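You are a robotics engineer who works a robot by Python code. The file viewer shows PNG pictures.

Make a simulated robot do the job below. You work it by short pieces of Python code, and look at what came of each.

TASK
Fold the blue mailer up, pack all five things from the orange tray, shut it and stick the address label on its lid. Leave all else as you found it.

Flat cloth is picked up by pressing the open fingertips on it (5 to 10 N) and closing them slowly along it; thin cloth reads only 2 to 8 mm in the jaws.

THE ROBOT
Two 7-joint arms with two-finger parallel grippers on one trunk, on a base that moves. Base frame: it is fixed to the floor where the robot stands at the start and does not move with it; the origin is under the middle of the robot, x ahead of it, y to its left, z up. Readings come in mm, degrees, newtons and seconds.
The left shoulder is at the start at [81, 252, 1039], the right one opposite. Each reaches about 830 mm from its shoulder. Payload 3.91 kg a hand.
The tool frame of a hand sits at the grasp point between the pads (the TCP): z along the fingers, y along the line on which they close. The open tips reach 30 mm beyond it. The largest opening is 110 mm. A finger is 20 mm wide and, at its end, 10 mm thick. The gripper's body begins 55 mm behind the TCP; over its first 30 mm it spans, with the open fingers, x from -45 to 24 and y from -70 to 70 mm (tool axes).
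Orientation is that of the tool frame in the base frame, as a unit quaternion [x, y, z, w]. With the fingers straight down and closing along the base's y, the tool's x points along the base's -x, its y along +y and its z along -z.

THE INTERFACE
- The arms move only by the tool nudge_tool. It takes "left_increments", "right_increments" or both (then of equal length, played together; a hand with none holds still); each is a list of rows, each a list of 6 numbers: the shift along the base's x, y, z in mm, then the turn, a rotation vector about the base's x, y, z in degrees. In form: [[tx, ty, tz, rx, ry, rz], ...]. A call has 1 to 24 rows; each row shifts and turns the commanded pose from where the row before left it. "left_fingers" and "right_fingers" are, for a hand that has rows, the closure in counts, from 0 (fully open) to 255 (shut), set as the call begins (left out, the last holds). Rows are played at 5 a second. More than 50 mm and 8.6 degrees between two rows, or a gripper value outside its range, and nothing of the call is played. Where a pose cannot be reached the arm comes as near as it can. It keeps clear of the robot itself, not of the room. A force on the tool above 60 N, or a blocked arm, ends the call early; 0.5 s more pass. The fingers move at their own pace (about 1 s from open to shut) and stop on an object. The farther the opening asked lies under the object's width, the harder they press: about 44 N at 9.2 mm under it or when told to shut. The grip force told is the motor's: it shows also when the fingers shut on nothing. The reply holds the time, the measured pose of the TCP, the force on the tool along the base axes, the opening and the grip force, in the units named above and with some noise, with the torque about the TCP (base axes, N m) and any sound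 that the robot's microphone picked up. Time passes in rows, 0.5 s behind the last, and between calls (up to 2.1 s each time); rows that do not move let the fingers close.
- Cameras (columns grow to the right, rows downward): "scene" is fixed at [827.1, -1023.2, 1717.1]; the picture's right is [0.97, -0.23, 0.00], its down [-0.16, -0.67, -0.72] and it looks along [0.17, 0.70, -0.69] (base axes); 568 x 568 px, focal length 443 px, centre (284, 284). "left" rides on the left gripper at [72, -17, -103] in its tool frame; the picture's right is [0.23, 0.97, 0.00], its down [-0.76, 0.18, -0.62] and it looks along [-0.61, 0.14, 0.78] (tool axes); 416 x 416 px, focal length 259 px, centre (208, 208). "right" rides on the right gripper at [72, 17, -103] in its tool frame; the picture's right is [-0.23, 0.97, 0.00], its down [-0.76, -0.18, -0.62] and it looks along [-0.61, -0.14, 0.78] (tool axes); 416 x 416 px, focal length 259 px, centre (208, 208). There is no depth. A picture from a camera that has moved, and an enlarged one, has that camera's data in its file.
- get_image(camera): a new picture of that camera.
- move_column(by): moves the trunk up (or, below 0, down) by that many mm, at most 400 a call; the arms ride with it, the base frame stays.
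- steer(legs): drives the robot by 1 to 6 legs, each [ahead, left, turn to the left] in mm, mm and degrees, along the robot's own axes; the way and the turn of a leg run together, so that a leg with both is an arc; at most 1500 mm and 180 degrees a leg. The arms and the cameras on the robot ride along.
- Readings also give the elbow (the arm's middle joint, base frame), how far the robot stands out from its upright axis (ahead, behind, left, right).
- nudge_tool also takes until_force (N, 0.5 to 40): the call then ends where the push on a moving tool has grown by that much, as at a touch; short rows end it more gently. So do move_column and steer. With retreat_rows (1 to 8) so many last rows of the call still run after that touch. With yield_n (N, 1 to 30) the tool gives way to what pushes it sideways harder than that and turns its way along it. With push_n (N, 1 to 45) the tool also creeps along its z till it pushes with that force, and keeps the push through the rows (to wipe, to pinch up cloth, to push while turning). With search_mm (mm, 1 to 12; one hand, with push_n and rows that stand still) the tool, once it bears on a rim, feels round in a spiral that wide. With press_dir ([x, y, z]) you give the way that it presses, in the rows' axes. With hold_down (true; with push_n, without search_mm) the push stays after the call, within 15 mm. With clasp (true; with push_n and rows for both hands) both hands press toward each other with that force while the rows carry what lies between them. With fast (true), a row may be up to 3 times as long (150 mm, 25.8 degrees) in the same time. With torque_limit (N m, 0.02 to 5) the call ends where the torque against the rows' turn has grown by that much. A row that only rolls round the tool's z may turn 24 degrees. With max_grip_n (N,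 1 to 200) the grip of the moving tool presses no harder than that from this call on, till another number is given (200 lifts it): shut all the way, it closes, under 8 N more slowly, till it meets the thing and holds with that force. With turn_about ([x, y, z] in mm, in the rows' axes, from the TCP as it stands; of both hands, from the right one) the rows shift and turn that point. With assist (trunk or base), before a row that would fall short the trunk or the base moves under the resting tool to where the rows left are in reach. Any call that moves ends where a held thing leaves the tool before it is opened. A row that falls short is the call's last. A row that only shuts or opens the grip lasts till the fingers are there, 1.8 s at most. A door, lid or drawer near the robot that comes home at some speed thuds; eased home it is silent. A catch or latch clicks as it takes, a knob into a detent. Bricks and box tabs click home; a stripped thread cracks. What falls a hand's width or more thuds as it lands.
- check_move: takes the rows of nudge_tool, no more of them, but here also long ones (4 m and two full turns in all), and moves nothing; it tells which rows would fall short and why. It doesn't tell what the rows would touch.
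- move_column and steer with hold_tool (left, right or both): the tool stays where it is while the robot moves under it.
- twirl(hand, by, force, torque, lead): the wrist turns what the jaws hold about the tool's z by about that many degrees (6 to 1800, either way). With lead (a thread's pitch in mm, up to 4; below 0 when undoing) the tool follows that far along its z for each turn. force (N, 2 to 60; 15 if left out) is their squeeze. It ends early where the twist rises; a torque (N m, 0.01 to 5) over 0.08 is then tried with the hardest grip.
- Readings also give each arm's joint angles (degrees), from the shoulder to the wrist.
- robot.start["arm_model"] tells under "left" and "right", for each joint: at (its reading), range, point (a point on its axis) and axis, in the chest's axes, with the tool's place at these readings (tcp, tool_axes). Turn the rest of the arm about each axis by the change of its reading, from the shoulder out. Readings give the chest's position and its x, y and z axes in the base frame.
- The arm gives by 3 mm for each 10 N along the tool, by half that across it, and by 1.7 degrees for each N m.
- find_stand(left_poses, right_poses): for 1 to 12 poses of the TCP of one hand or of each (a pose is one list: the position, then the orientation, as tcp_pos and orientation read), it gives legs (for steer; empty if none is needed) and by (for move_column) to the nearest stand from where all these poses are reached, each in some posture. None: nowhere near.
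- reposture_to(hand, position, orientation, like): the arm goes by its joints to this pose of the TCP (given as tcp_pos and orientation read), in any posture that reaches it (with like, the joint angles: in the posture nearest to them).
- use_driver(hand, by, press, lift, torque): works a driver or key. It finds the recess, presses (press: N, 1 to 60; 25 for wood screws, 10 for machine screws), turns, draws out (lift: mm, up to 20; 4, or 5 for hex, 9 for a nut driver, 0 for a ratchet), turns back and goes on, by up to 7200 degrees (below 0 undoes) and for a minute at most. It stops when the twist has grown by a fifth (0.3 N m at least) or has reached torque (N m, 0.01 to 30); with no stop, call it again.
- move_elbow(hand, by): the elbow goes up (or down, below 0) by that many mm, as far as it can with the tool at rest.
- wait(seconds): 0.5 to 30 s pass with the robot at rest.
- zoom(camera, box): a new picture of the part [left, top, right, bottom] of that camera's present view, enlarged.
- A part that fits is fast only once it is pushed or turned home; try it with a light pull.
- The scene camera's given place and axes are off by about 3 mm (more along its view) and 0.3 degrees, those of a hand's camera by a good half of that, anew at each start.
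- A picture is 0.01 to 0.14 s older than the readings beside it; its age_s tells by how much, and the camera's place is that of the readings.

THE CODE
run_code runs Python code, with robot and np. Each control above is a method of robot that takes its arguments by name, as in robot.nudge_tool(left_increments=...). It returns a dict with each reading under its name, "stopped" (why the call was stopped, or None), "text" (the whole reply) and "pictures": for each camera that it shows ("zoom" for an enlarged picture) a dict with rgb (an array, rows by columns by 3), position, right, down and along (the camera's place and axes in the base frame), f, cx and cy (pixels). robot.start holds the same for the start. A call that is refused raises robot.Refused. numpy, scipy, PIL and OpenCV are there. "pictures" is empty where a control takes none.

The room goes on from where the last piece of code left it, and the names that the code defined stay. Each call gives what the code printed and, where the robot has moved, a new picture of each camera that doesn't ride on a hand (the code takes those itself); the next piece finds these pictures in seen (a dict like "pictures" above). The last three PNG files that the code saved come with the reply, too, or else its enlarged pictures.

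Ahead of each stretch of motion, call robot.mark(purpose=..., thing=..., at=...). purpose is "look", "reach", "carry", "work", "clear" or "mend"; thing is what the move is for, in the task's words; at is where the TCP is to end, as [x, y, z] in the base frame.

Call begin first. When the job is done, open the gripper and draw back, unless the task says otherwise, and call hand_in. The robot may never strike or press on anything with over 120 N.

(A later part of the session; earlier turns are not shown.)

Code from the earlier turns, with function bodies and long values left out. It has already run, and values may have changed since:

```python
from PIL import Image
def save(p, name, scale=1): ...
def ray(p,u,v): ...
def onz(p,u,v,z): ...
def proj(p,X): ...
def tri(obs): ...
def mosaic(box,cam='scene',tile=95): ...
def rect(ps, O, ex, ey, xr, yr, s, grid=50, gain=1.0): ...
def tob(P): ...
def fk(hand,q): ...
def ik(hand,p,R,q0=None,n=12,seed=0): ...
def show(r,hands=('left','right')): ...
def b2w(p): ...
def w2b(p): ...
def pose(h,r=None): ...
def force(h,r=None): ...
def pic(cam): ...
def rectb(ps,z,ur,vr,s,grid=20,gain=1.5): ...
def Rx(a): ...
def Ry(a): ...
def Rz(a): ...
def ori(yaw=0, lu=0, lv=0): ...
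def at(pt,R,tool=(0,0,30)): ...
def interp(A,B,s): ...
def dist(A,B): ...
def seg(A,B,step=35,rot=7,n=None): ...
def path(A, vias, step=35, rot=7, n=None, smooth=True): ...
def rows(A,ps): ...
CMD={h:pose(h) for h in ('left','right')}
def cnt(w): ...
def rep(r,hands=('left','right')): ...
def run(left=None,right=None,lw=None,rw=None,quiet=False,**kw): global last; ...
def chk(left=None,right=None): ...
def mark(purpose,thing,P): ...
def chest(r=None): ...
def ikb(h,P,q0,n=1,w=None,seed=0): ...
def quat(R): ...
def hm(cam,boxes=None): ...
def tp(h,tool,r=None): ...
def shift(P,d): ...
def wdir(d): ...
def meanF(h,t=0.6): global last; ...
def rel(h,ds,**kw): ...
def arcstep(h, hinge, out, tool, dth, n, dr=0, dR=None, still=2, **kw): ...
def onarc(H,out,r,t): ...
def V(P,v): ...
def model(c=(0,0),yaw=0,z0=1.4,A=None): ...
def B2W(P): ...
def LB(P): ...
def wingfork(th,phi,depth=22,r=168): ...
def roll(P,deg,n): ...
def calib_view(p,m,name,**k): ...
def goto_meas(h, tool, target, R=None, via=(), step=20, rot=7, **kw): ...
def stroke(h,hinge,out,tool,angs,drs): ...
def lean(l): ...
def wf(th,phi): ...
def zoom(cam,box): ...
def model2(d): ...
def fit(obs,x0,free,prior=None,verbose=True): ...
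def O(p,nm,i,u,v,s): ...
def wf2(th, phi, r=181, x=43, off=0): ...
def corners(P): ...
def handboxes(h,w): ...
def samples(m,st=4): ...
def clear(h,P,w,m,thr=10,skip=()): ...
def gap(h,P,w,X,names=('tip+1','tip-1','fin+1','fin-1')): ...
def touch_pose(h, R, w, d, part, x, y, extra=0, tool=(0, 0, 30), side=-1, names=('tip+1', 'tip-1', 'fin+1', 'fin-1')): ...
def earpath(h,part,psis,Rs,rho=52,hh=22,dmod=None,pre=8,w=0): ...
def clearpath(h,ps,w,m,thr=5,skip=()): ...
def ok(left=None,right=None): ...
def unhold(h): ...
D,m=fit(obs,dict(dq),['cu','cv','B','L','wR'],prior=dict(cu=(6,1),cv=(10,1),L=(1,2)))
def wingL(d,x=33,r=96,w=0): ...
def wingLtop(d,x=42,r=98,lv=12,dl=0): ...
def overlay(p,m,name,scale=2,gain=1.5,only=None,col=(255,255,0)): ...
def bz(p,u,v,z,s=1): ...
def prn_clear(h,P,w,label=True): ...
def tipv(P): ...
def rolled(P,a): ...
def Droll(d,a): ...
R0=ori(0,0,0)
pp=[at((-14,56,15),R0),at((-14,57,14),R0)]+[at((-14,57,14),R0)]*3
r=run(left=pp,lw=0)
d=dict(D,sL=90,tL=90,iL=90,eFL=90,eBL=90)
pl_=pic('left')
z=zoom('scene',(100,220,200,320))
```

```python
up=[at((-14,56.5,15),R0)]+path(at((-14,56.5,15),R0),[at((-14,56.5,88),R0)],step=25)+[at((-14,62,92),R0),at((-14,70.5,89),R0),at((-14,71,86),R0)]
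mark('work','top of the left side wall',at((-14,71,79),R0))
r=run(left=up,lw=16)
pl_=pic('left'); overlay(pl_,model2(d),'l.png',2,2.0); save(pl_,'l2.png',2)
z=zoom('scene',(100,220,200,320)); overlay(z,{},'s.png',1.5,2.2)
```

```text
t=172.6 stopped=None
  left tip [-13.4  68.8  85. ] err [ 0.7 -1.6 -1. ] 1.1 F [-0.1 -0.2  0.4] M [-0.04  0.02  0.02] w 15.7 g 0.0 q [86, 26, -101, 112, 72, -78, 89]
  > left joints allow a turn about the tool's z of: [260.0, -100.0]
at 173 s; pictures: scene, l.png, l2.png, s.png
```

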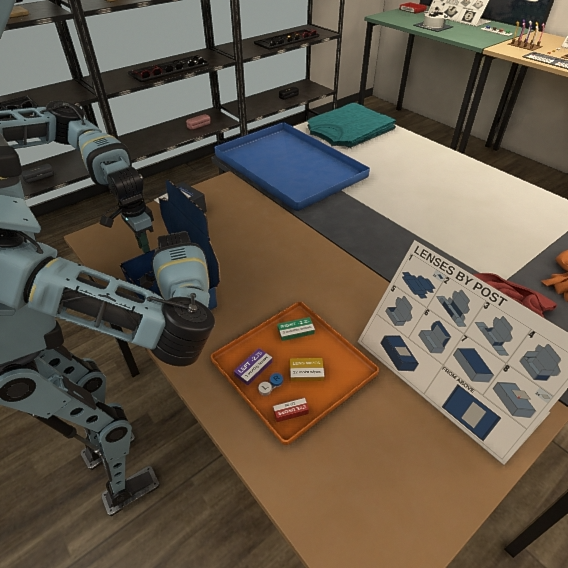

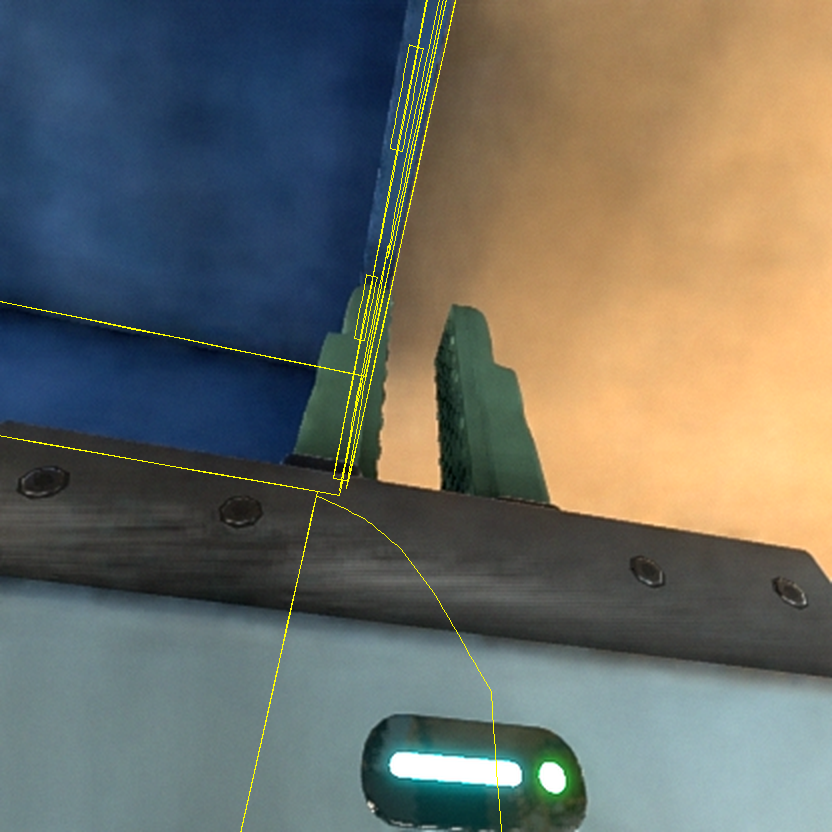

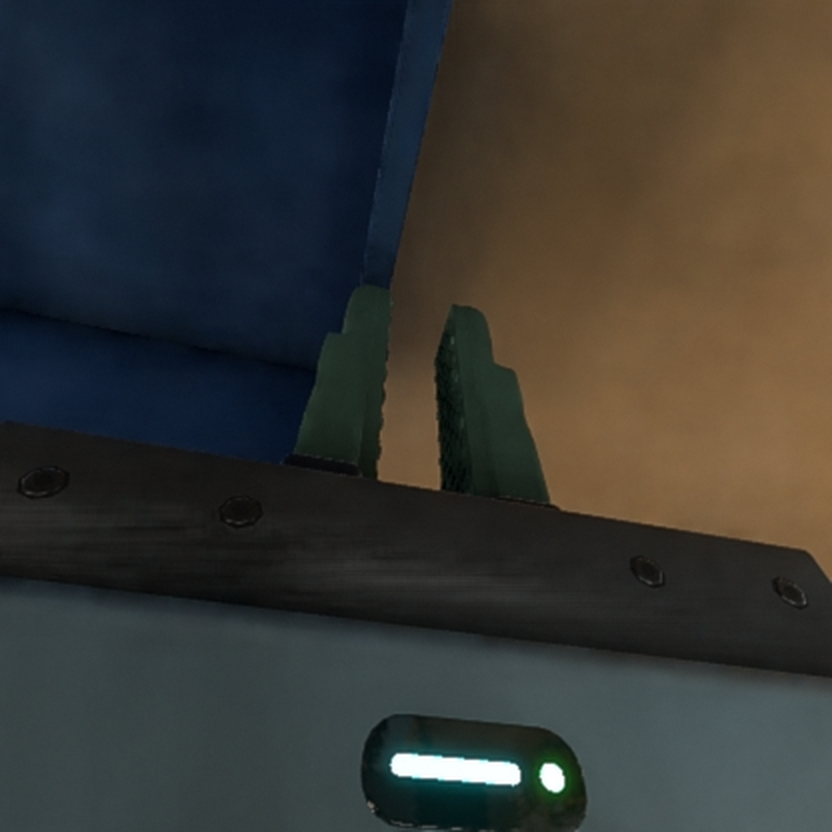

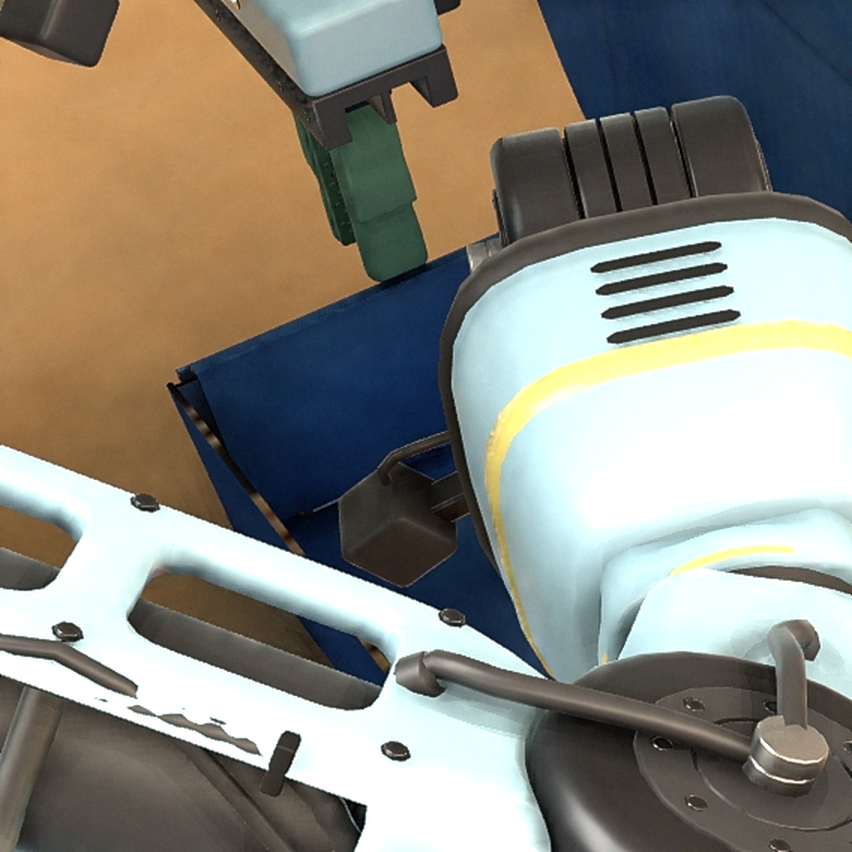

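```python
r=run(left=[shift(CMD['left'],(0,0.5,-3))]*4,push_n=28)
print(r['text'][-600:])
z=zoom('scene',(100,220,200,320)); overlay(z,{},'s.png',1.5,2.2)
```

```text
t=173.6 stopped=None
  left tip [-13.1  68.9  77.6] err [ 0.8 -1.8 -5.4] 1.7 F [-2.2  3.7 26.9] M [-0.28  0.16 -0.06] w 15.1 g 0.0 q [85, 27, -101, 111, 71, -77, 88]
  > left_mean force: [-2.05, 2.1, 20.68]
  > right_mean force: [2.31, -1.35, -1.91]
  > left joints allow a turn about the tool's z of: [260.0, -110.0]
.002, -0.006]
right_contact_force: [4.6, -1.4, -0.7]
right_mean force: [2.31, -1.35, -1.91]
right_moment: [-0.22, -0.03, -0.06]
right_width: 9.0
right_grasp_force: 43.6
right_joint angles: [65.2, 44.4, -84.8, 114.7, -119.6, 82.9, -109.3]
right_elbow: [764.9, -478.2, 1105.0]
left joints allow a turn about the tool's z of: [260.0, -110.0]
trunk travel left (down, up): [-503.0, 11.0]
robot x, y, heading: [368.5, -146.3, 24.3]
stands out: [403.0, 280.0, 439.0, 529.0]
chest position: [360.4, -151.8, 1254.4]
chest axes: [[0.8993, 0.4041, -0.1671], [-0.4098, 0.9122, 0.0001], [0.1525, 0.0685, 0.9859]]
at 174 s; pictures: scene, s.png
```

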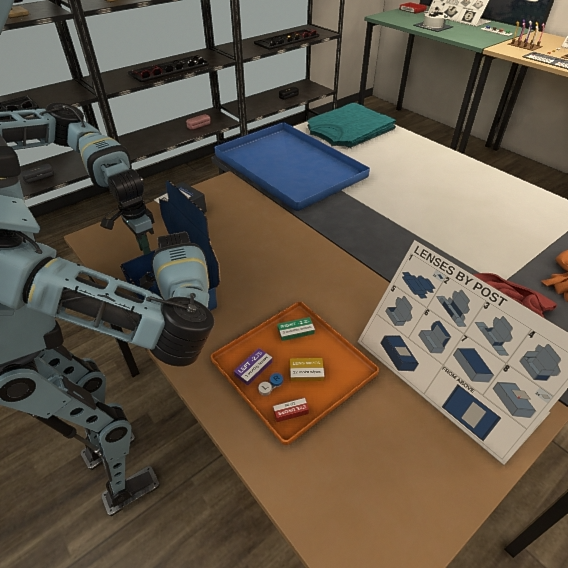

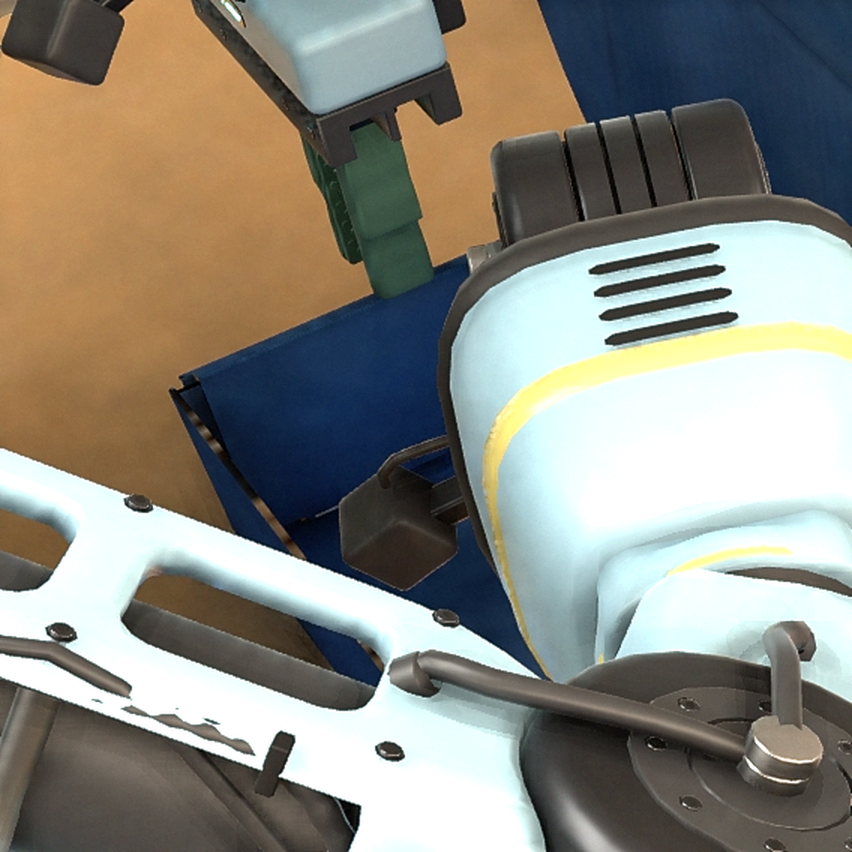

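```python
print(r['text'][:900])
z=zoom('scene',(128,270,150,292)); overlay(z,{},'s.png',1.5,3.5)
z2=zoom('left',(140,0,260,120)); overlay(z2,{},'l.png',2,2.5)
z3=zoom('right',(150,0,270,120)); overlay(z3,{},'r.png',2,3.5)
```

```text
clock: 173.6
left_tcp_pos: [658.0, 59.1, 907.6]
left_orientation: [-0.209, 0.978, -0.014, 0.004]
left_contact_force: [-3.5, 2.5, 26.9]
left_mean force: [-2.05, 2.1, 20.68]
left_moment: [-0.32, 0.03, -0.06]
left_width: 15.1
left_grasp_force: 0.0
left_joint angles: [84.7, 26.6, -100.8, 111.4, 70.9, -77.3, 87.9]
left_elbow: [499.0, 323.7, 1164.6]
right_tcp_pos: [761.3, -174.1, 864.6]
right_orientation: [-0.211, 0.977, 0.002, -0.006]
right_contact_force: [4.6, -1.4, -0.7]
right_mean force: [2.31, -1.35, -1.91]
right_moment: [-0.22, -0.03, -0.06]
right_width: 9.0
right_grasp_force: 43.6
right_joint angles: [65.2, 44.4, -84.8, 114.7, -119.6, 82.9, -109.3]
right_elbow: [764.9, -478.2, 1105.0]
left joints allow a turn about the tool's z of: [260.0, -110.0]
trunk travel left (down, up): [-503.0, 11.0]
robot x, y, heading: [368.5, -146.3, 24.3]
stands out: [403.0, 280.0, 439.0, 529.0]
chest positi
at 174 s; pictures: s.png, l.png, r.png
```

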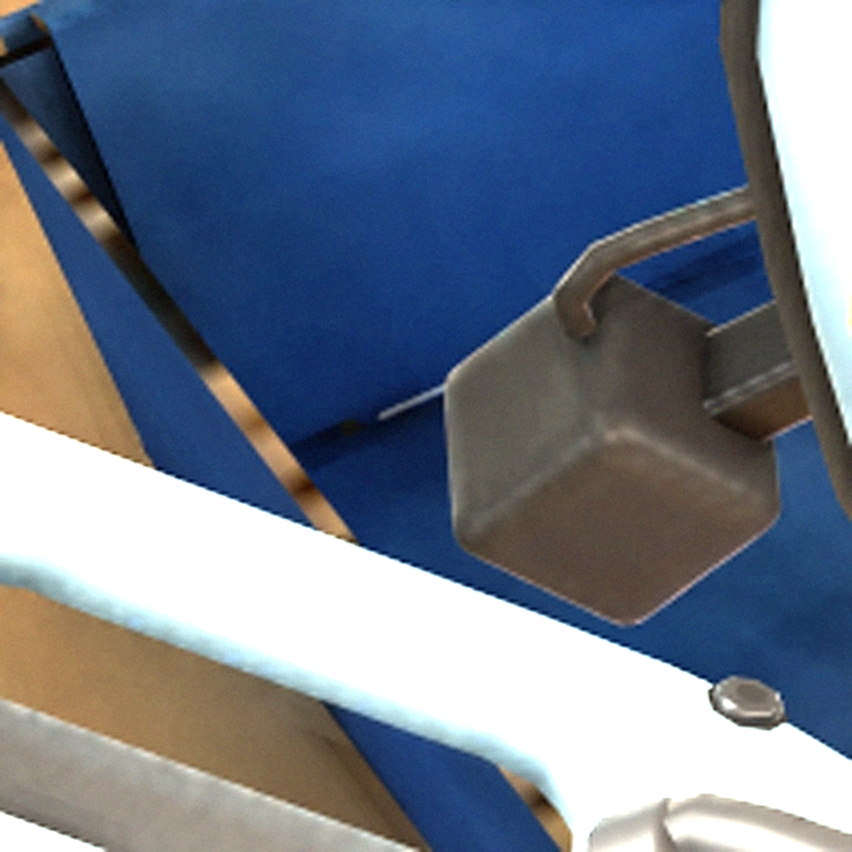

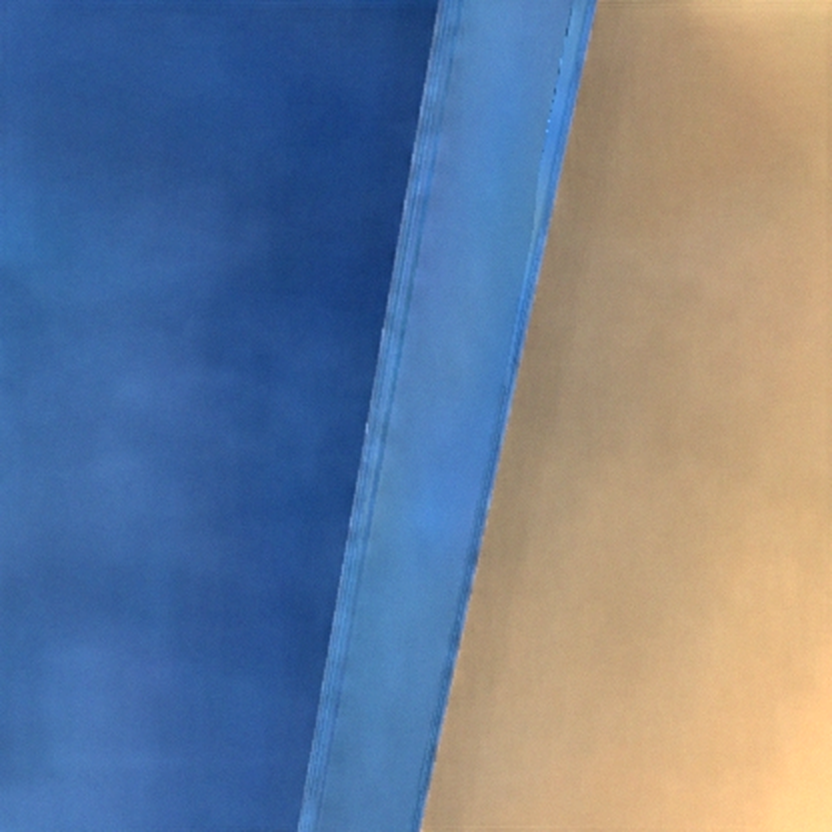

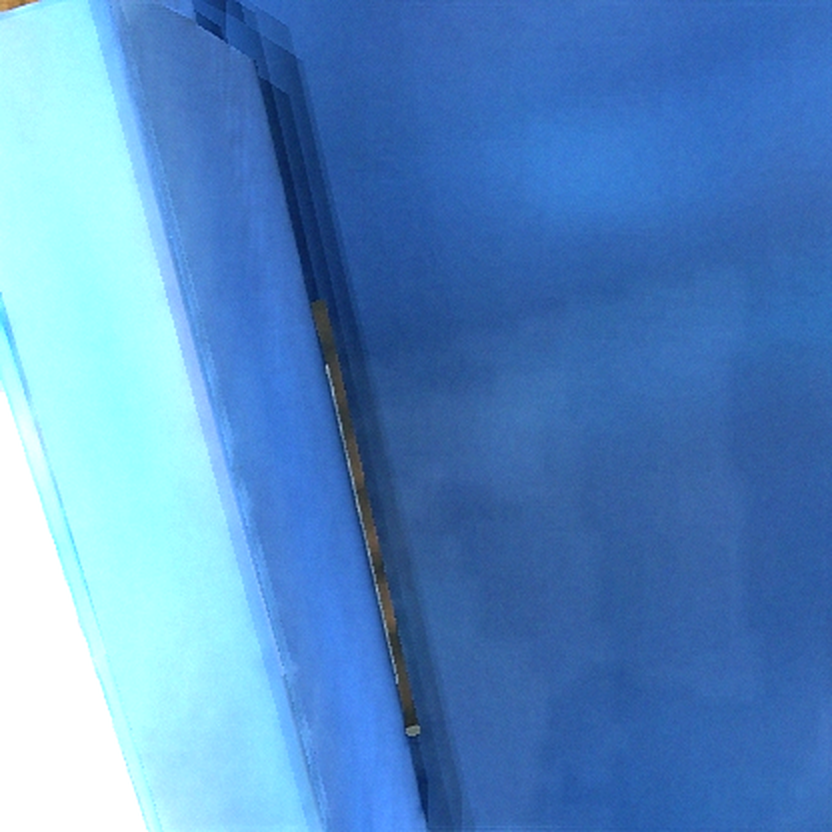

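```python
r=run(left=[CMD['left']]*5,push_n=38)
z=zoom('scene',(128,270,150,292)); overlay(z,{},'s.png',1.5,3.5)
```

```text
t=174.8 stopped=None
  left tip [-13.   68.7  77.4] err [ 0.1 -0.  -0.2] 0.3 F [-3.7  5.9 36.8] M [-0.35  0.2  -0.05] w 15.1 g 0.0 q [85, 27, -101, 111, 71, -77, 88]
  > left_mean force: [-5.12, 3.57, 36.25]
  > right_mean force: [3.65, -1.06, -2.08]
  > left joints allow a turn about the tool's z of: [260.0, -110.0]
at 175 s; pictures: scene, s.png
```

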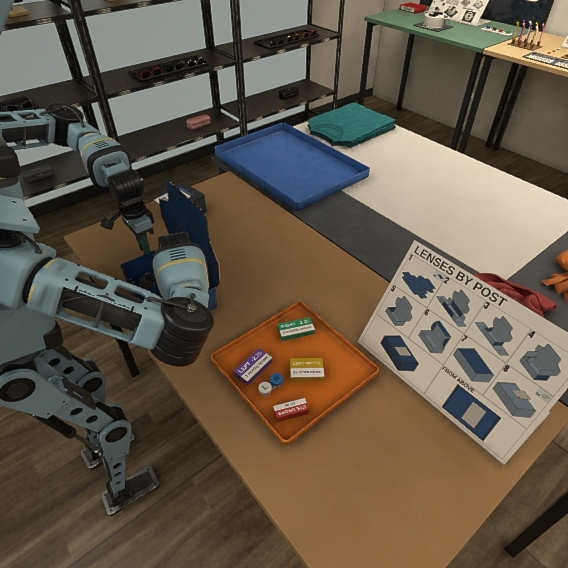

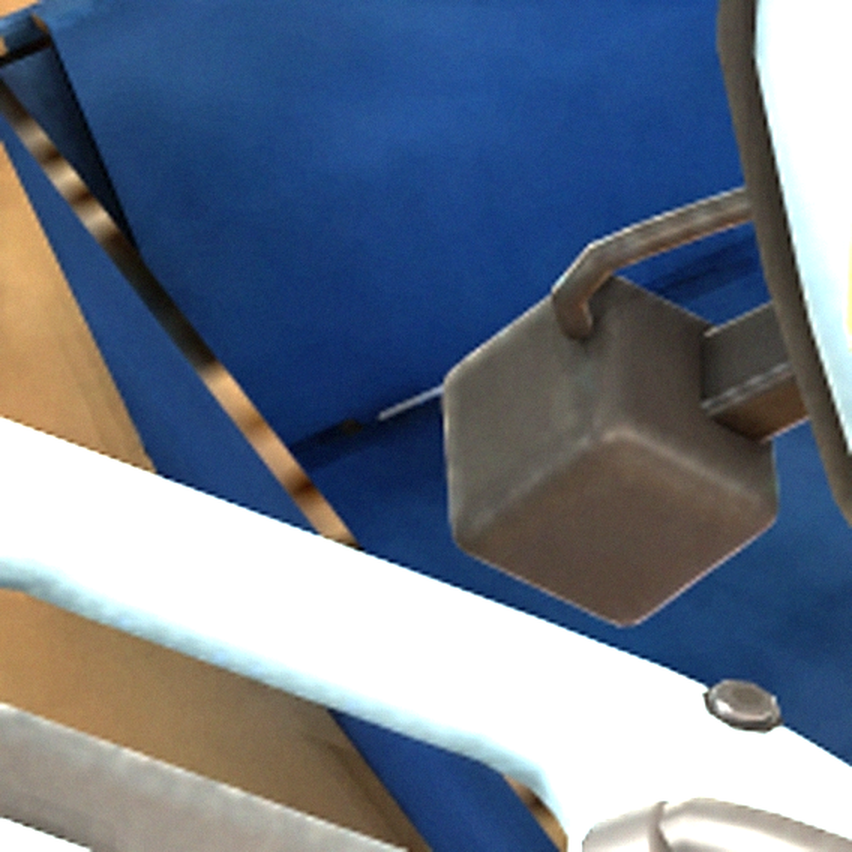

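```python
zA=zoom('scene',(116,254,156,294)); zlA=zoom('left',(140,0,260,120))
save(zA,'a.png',1.5)
print(force('left'))
```

```text
[-3.68123301  5.94125606 36.8       ]
at 175 s; pictures: a.png
```

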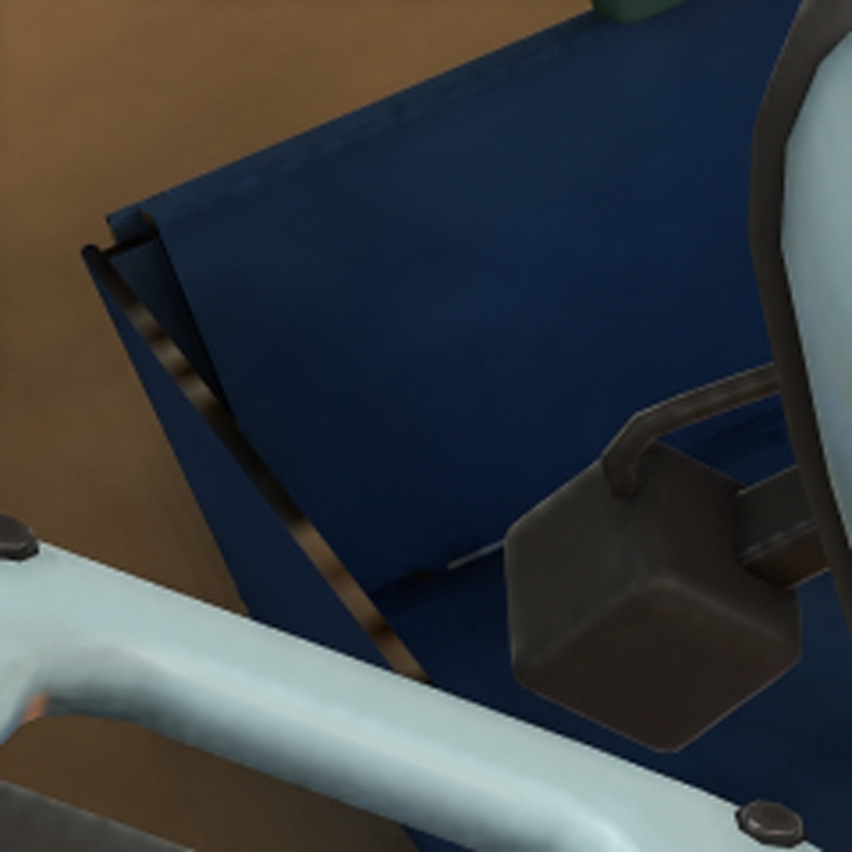

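```python
z=zoom('scene',(118,261,128,271))
d=dict(D,sL=90,tL=90,iL=90,eFL=90,eBL=90)
overlay(z,{},'a.png',1.5,3.0)
overlay(z,model2(d),'b.png',1.5,3.0,only=('sL','tL','iL','F','eFL'))
X=B2W(np.array([[-91,59,77.4],[-91,53,77.4],[-91,59,83.4],[-85,59,77.4]])); print((proj(z,X)*1.5).round())
z=zoom('scene',(133,276,143,286)); overlay(z,model2(d),'c.png',1.5,4.0,only=('iL','slot'))
```

```text
[[383. 373.]
 [403. 399.]
 [370. 335.]
 [431. 353.]]
at 175 s; pictures: a.png, b.png, c.png
```

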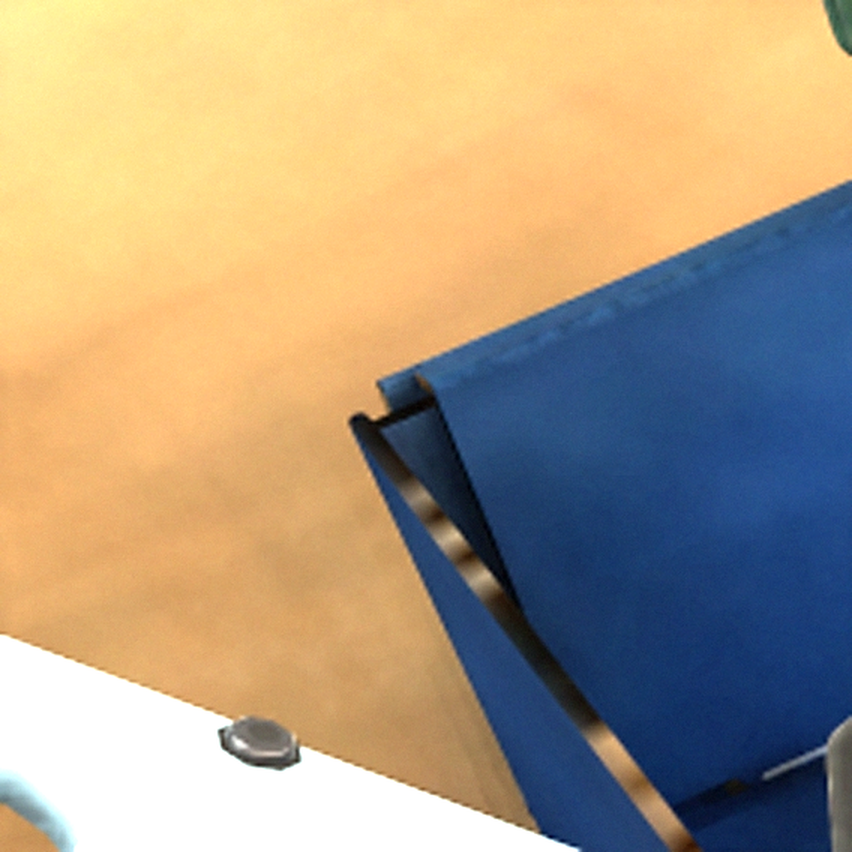

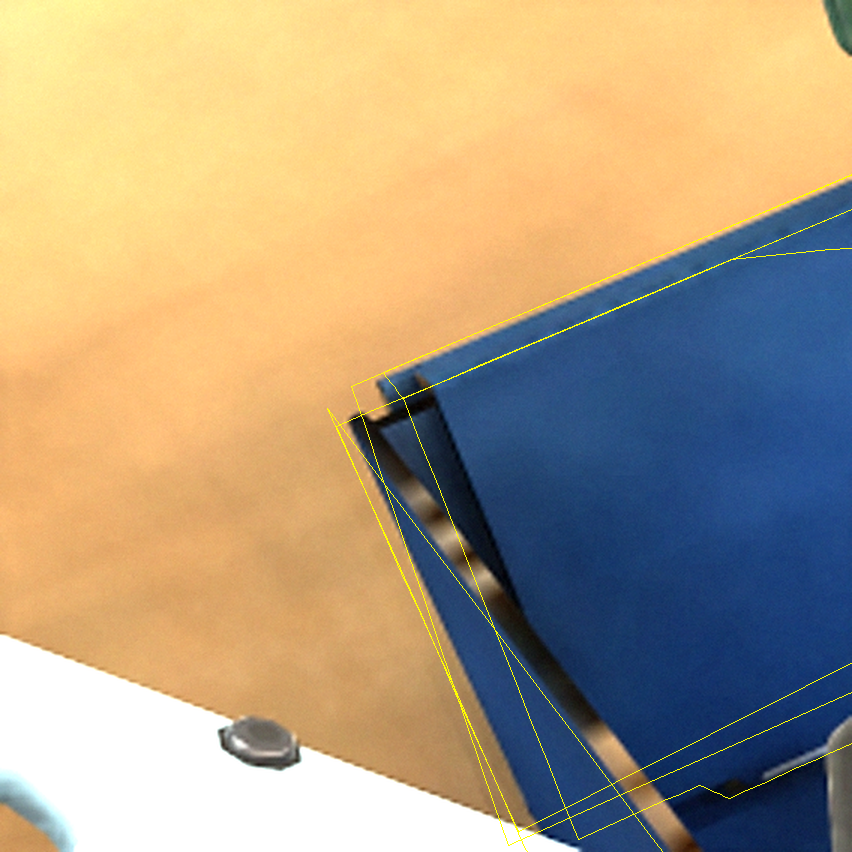

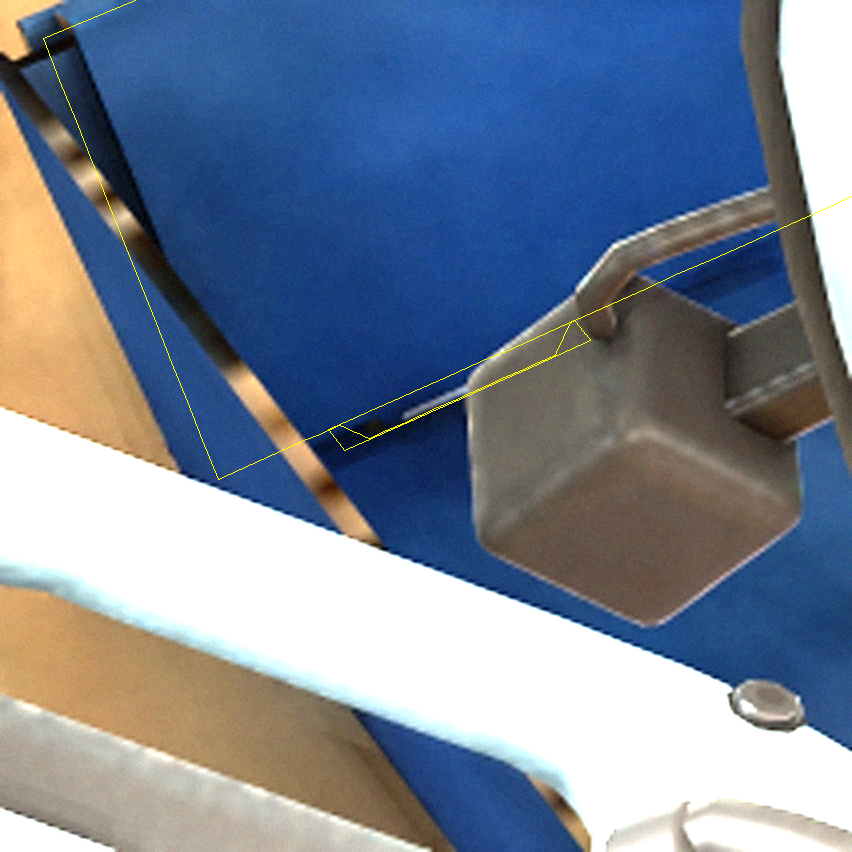

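```python
r=robot.wait(seconds=0.5); last=r; rep(r,('left',))
P=pose('left'); F=force('left')[2]
CMD['left']=shift(P,[0,0,-0.33*max(0,F)])
mark('mend','tabs of the left side wall',at((-14,45,90),R0))
r=run(left=[shift(CMD['left'],(0,0,10)),at((-14,68,88),R0),at((-14,56,91),R0),at((-14,44,91),R0)],lw=40)
zB=zoom('scene',(116,254,156,294)); 
im=np.concatenate([zA['rgb'],zB['rgb']],1).astype(float)*2.5; Image.fromarray(np.clip(im,0,255).astype(np.uint8)).resize((1420,710)).save('a.png')
pl_=pic('left'); overlay(pl_,{},'l.png',2,2.0)
```

```text
t=175.3 stopped=None
  left tip [-13.1  68.7  77.4] err [-0.1  0.   0. ] 0.0 F [-2.9  5.6 35.6] M [-0.33  0.19 -0.08] w 15.1 g 0.1 q [85, 27, -101, 111, 71, -77, 88]
  > left_mean force: [-5.42, 3.3, 35.54]
  > right_mean force: [3.41, -0.54, -2.49]
t=177.1 stopped=None
  left tip [-14.5  44.5  86.2] err [-0.5 -0.  -4.8] 1.1 F [ 1.   0.4 -0.3] M [0.03 0.02 0.03] w 40.1 g 0.0 q [85, 21, -100, 109, 72, -82, 91]
  > left joints allow a turn about the tool's z of: [260.0, -100.0]
at 177 s; pictures: scene, a.png, l.png
```

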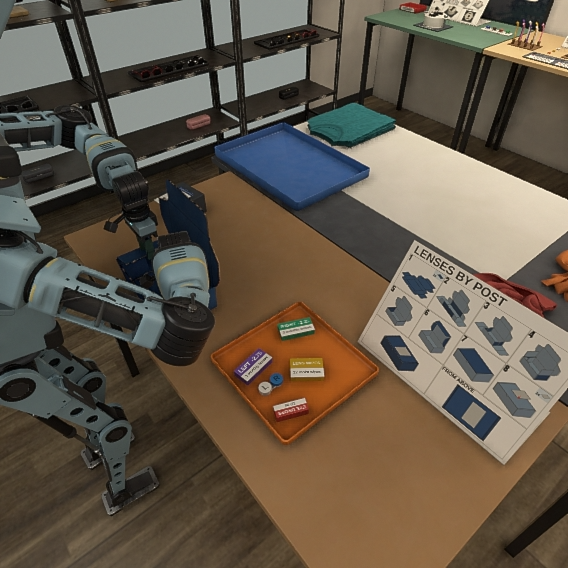

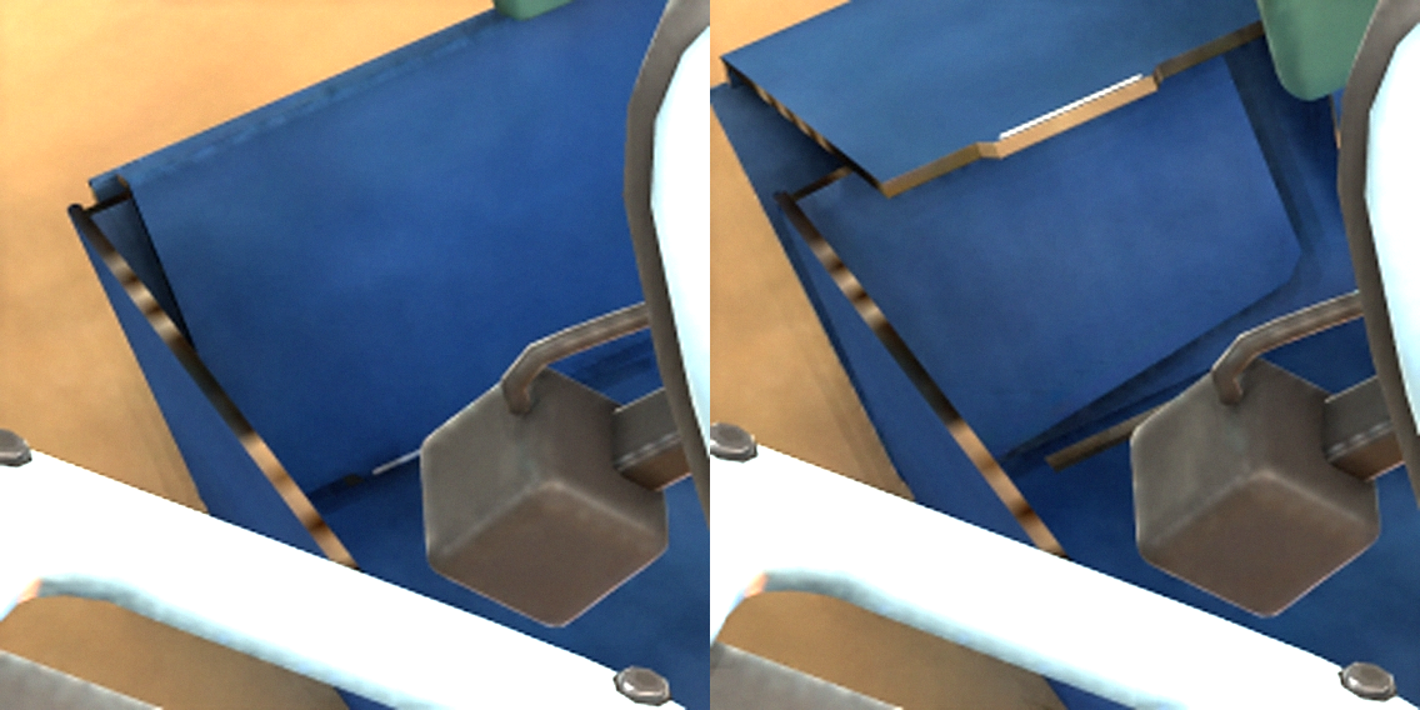

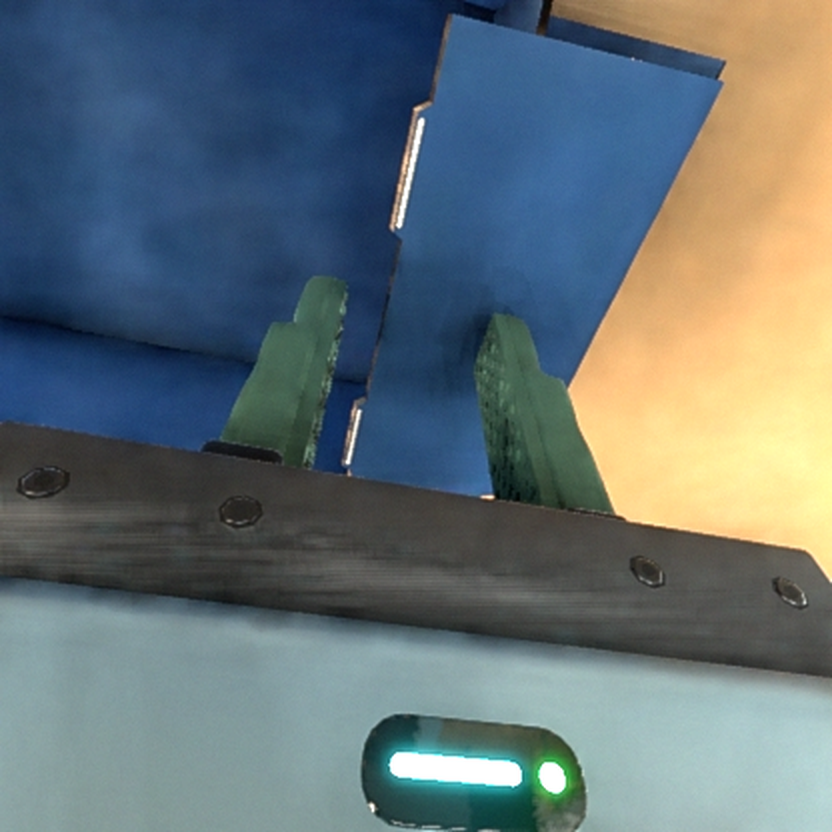

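```python
CMD['left']=shift(CMD['left'],(0,0,-4.5))
zs=zoom('scene',(100,220,200,320)); overlay(zs,{},'s.png',1.5,2.2)
obs=[O(pl_,'iL',1,451,15,2),O(pl_,'iL',0,722,82,2),O(pl_,'sL',1,725,62,2)]
m=model2(D)
for nm in ('iL','sL'): print(nm,m[nm][0].round())
```

```text
iL [[ 63. 141.   1.]
 [ 60. 216.   1.]
 [ 44. 216.   1.]
 [ 41. 220.   1.]
 [ 16. 220.   1.]
 [ 13. 216.   1.]
 [-41. 216.   1.]
 [-44. 220.   1.]
 [-69. 220.   1.]
 [-72. 216.   1.]
 [-88. 216.   1.]
 [-91. 141.   1.]]
sL [[ 67.  59.   1.]
 [ 67. 135.   1.]
 [-95. 135.   1.]
 [-95.  59.   1.]]
at 177 s; pictures: s.png
```

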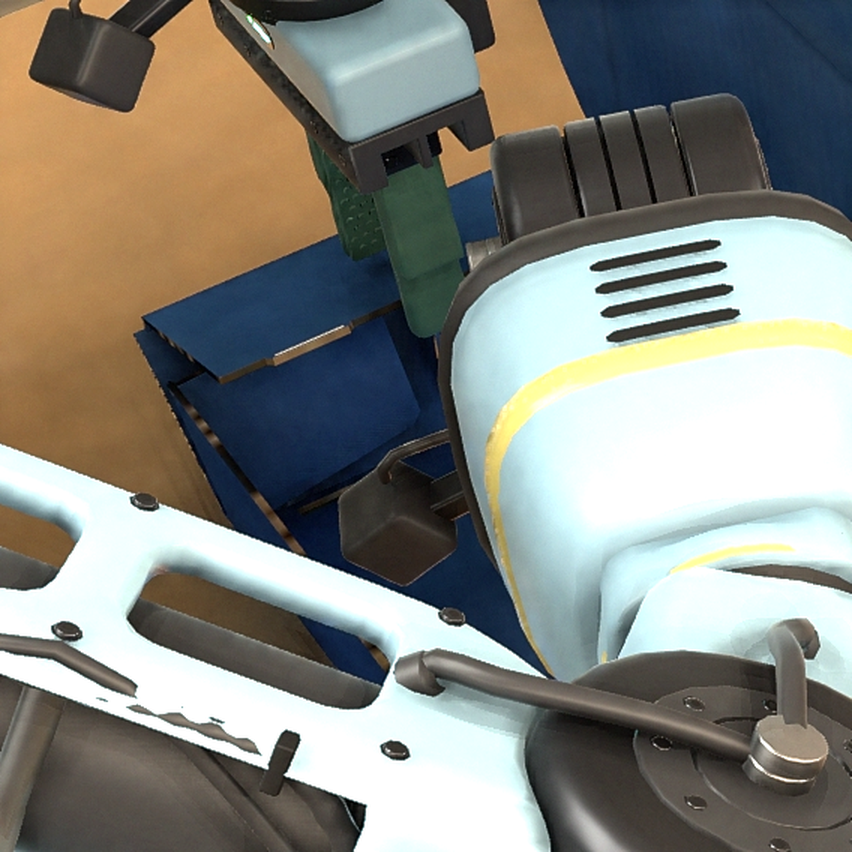

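```python
obs=[O(pl_,'iL',10,451,15,2),O(pl_,'iL',11,722,82,2),O(pl_,'sL',2,725,62,2),O(zs,'iL',10,222,382,1.5),O(zs,'iL',11,143,318,1.5),O(zs,'sL',2,136,335,1.5)]
dS,m=fit(obs,dict(D,sL=55,tL=55,iL=55,eFL=88,eBL=88),['sL','tL','iL','cu','cv'],prior={'cv':(-65,2),'cu':(-14,3),'tL':(55,10),'iL':(55,10)})
print(m['iL'][0][[10,11]].round(1),m['sL'][0][2].round(1))
overlay(pl_,m,'l.png',2,2.0); overlay(zs,m,'s.png',1.5,2.2)
```

```text
{'sL': 52.7, 'tL': 52.5, 'iL': 58.1, 'cu': -11.0, 'cv': -64.2} res [0.4 0.2 0.5 0.3 1.  0.6]
[[-85.   33.   89. ]
 [-88.  104.3  67.6]] [-92.  105.9  61.9]
at 177 s; pictures: l.png, s.png
```

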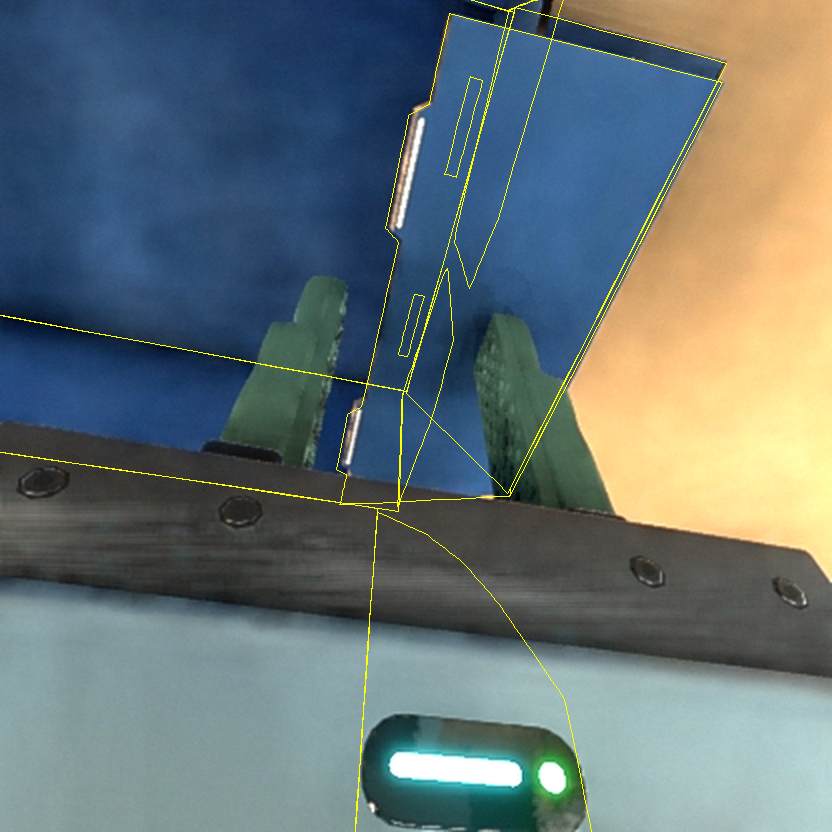

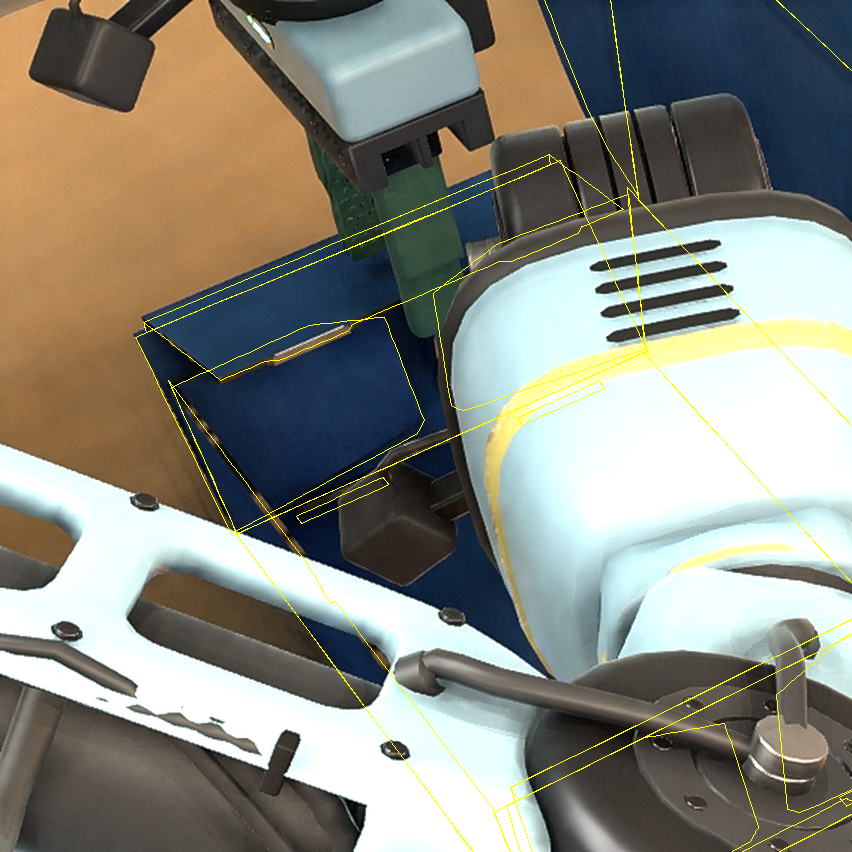

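```python
D.update(cu=-12,cv=-64.5,eFL=88,eBL=88)
U=-12
def forkL(s_,lean,ov=13,w=46,off=0,t=55):
    d=dict(D,sL=s_,tL=t,iL=t); m=model2(d); R=ori(0,0,lean)
    fold=m['sL'][0][[1,2]].mean(0); fold[0]=U
    return at(fold,R,tool=(0,w/2+1.75-1.6-off,30-ov)),m
F0,m0=forkL(53,35,off=7)
ap=path(CMD['left'],[at((U,46,98),ori(0,0,4)),at((U,72,103),ori(0,0,18)),shift(F0,-18*F0[1][:,2]),F0],step=25)
for P in ap: print(tipv(P).round(),clear('left',P,46,m0,thr=6))
FK=[]
for s_,l_ in [(56,33),(63,27),(70,20),(77,13),(84,6),(89,0)]:
    P,m=forkL(s_,l_); FK.append(P); print(s_,tipv(P).round(),clear('left',P,46,m,thr=4))
```

```text
[-12.  51.  99.] []
[-12.  63. 101.] []
[-12.  74. 100.] []
[-12.  83.  89.] []
[-12.  91.  79.] []
[-12.  85.  61.] [(-4.4, 'tip-1', 'iL')]
56 [-12.  76.  66.] [(-2.3, 'tip-1', 'iL'), (0.2, 'tip+1', 'sL'), (0.2, 'tip+1', 'tL')]
63 [-12.  67.  68.] [(-1.4, 'tip-1', 'iL'), (0.2, 'tip+1', 'sL'), (0.2, 'tip+1', 'tL')]
70 [-12.  59.  69.] [(-1.4, 'tip-1', 'iL'), (0.2, 'tip+1', 'sL'), (0.2, 'tip+1', 'tL')]
77 [-12.  51.  68.] [(-1.4, 'tip-1', 'iL'), (0.2, 'tip+1', 'sL'), (0.2, 'tip+1', 'tL')]
84 [-12.  43.  66.] [(-1.4, 'tip-1', 'iL'), (0.2, 'tip+1', 'sL'), (0.2, 'tip+1', 'tL')]
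89 [-12.  38.  64.] [(-2.3, 'tip-1', 'iL'), (0.2, 'tip+1', 'sL'), (0.2, 'tip+1', 'tL'), (1.4, 'tip+1', 'eBL'), (1.4, 'tip+1', 'eFL')]
at 177 s; pictures: none, as the robot has not moved
```

```python
F0,m0=forkL(53,35,ov=10,off=7)
ap=path(CMD['left'],[at((U,46,98),ori(0,0,4)),at((U,72,103),ori(0,0,18)),shift(F0,-18*F0[1][:,2]),F0],step=25)
FK=[forkL(s_,l_,ov=11)[0] for s_,l_ in [(56,33),(63,27),(70,20),(77,13),(84,6),(89,0)]]
dn=[at((U,38.5,z),R0) for z in (57,47,38)]
mark('mend','left side wall of the mailer',at((U,48,11),R0))
if ok(left=ap+FK+dn):
    r=run(left=ap+FK+dn,lw=46)
    pl_=pic('left'); overlay(pl_,model2(dict(D,sL=90,tL=68,iL=68)),'l.png',2,2.0)
    zs=zoom('scene',(100,220,200,320)); overlay(zs,{},'s.png',1.5,2.2)
```

```text
t=180.8 stopped=stopped in row 15 (left hand): the force on the tool passed its limit at 63 N (the readings are from after the stop); the commanded pose is now the measured one
  left tip [-9.3 36.7 62.2] err [ 2.7 -1.3 24.2] 0.8 F [0.9 1.7 0.2] M [0.09 0.   0.04] w 46.1 g 1.3 q [82, 20, -99, 106, 69, -79, 89]
  > left joints allow a turn about the tool's z of: [260.0, -110.0]
  > stops so far: 1, the hardest at 63 N
  > stopped in row 15 (left hand): the force on the tool passed its limit at 63 N (the readings are from after the stop); the commanded pose is now the measured one
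at 181 s; hardest force stop 63 N; pictures: scene, l.png, s.png
```

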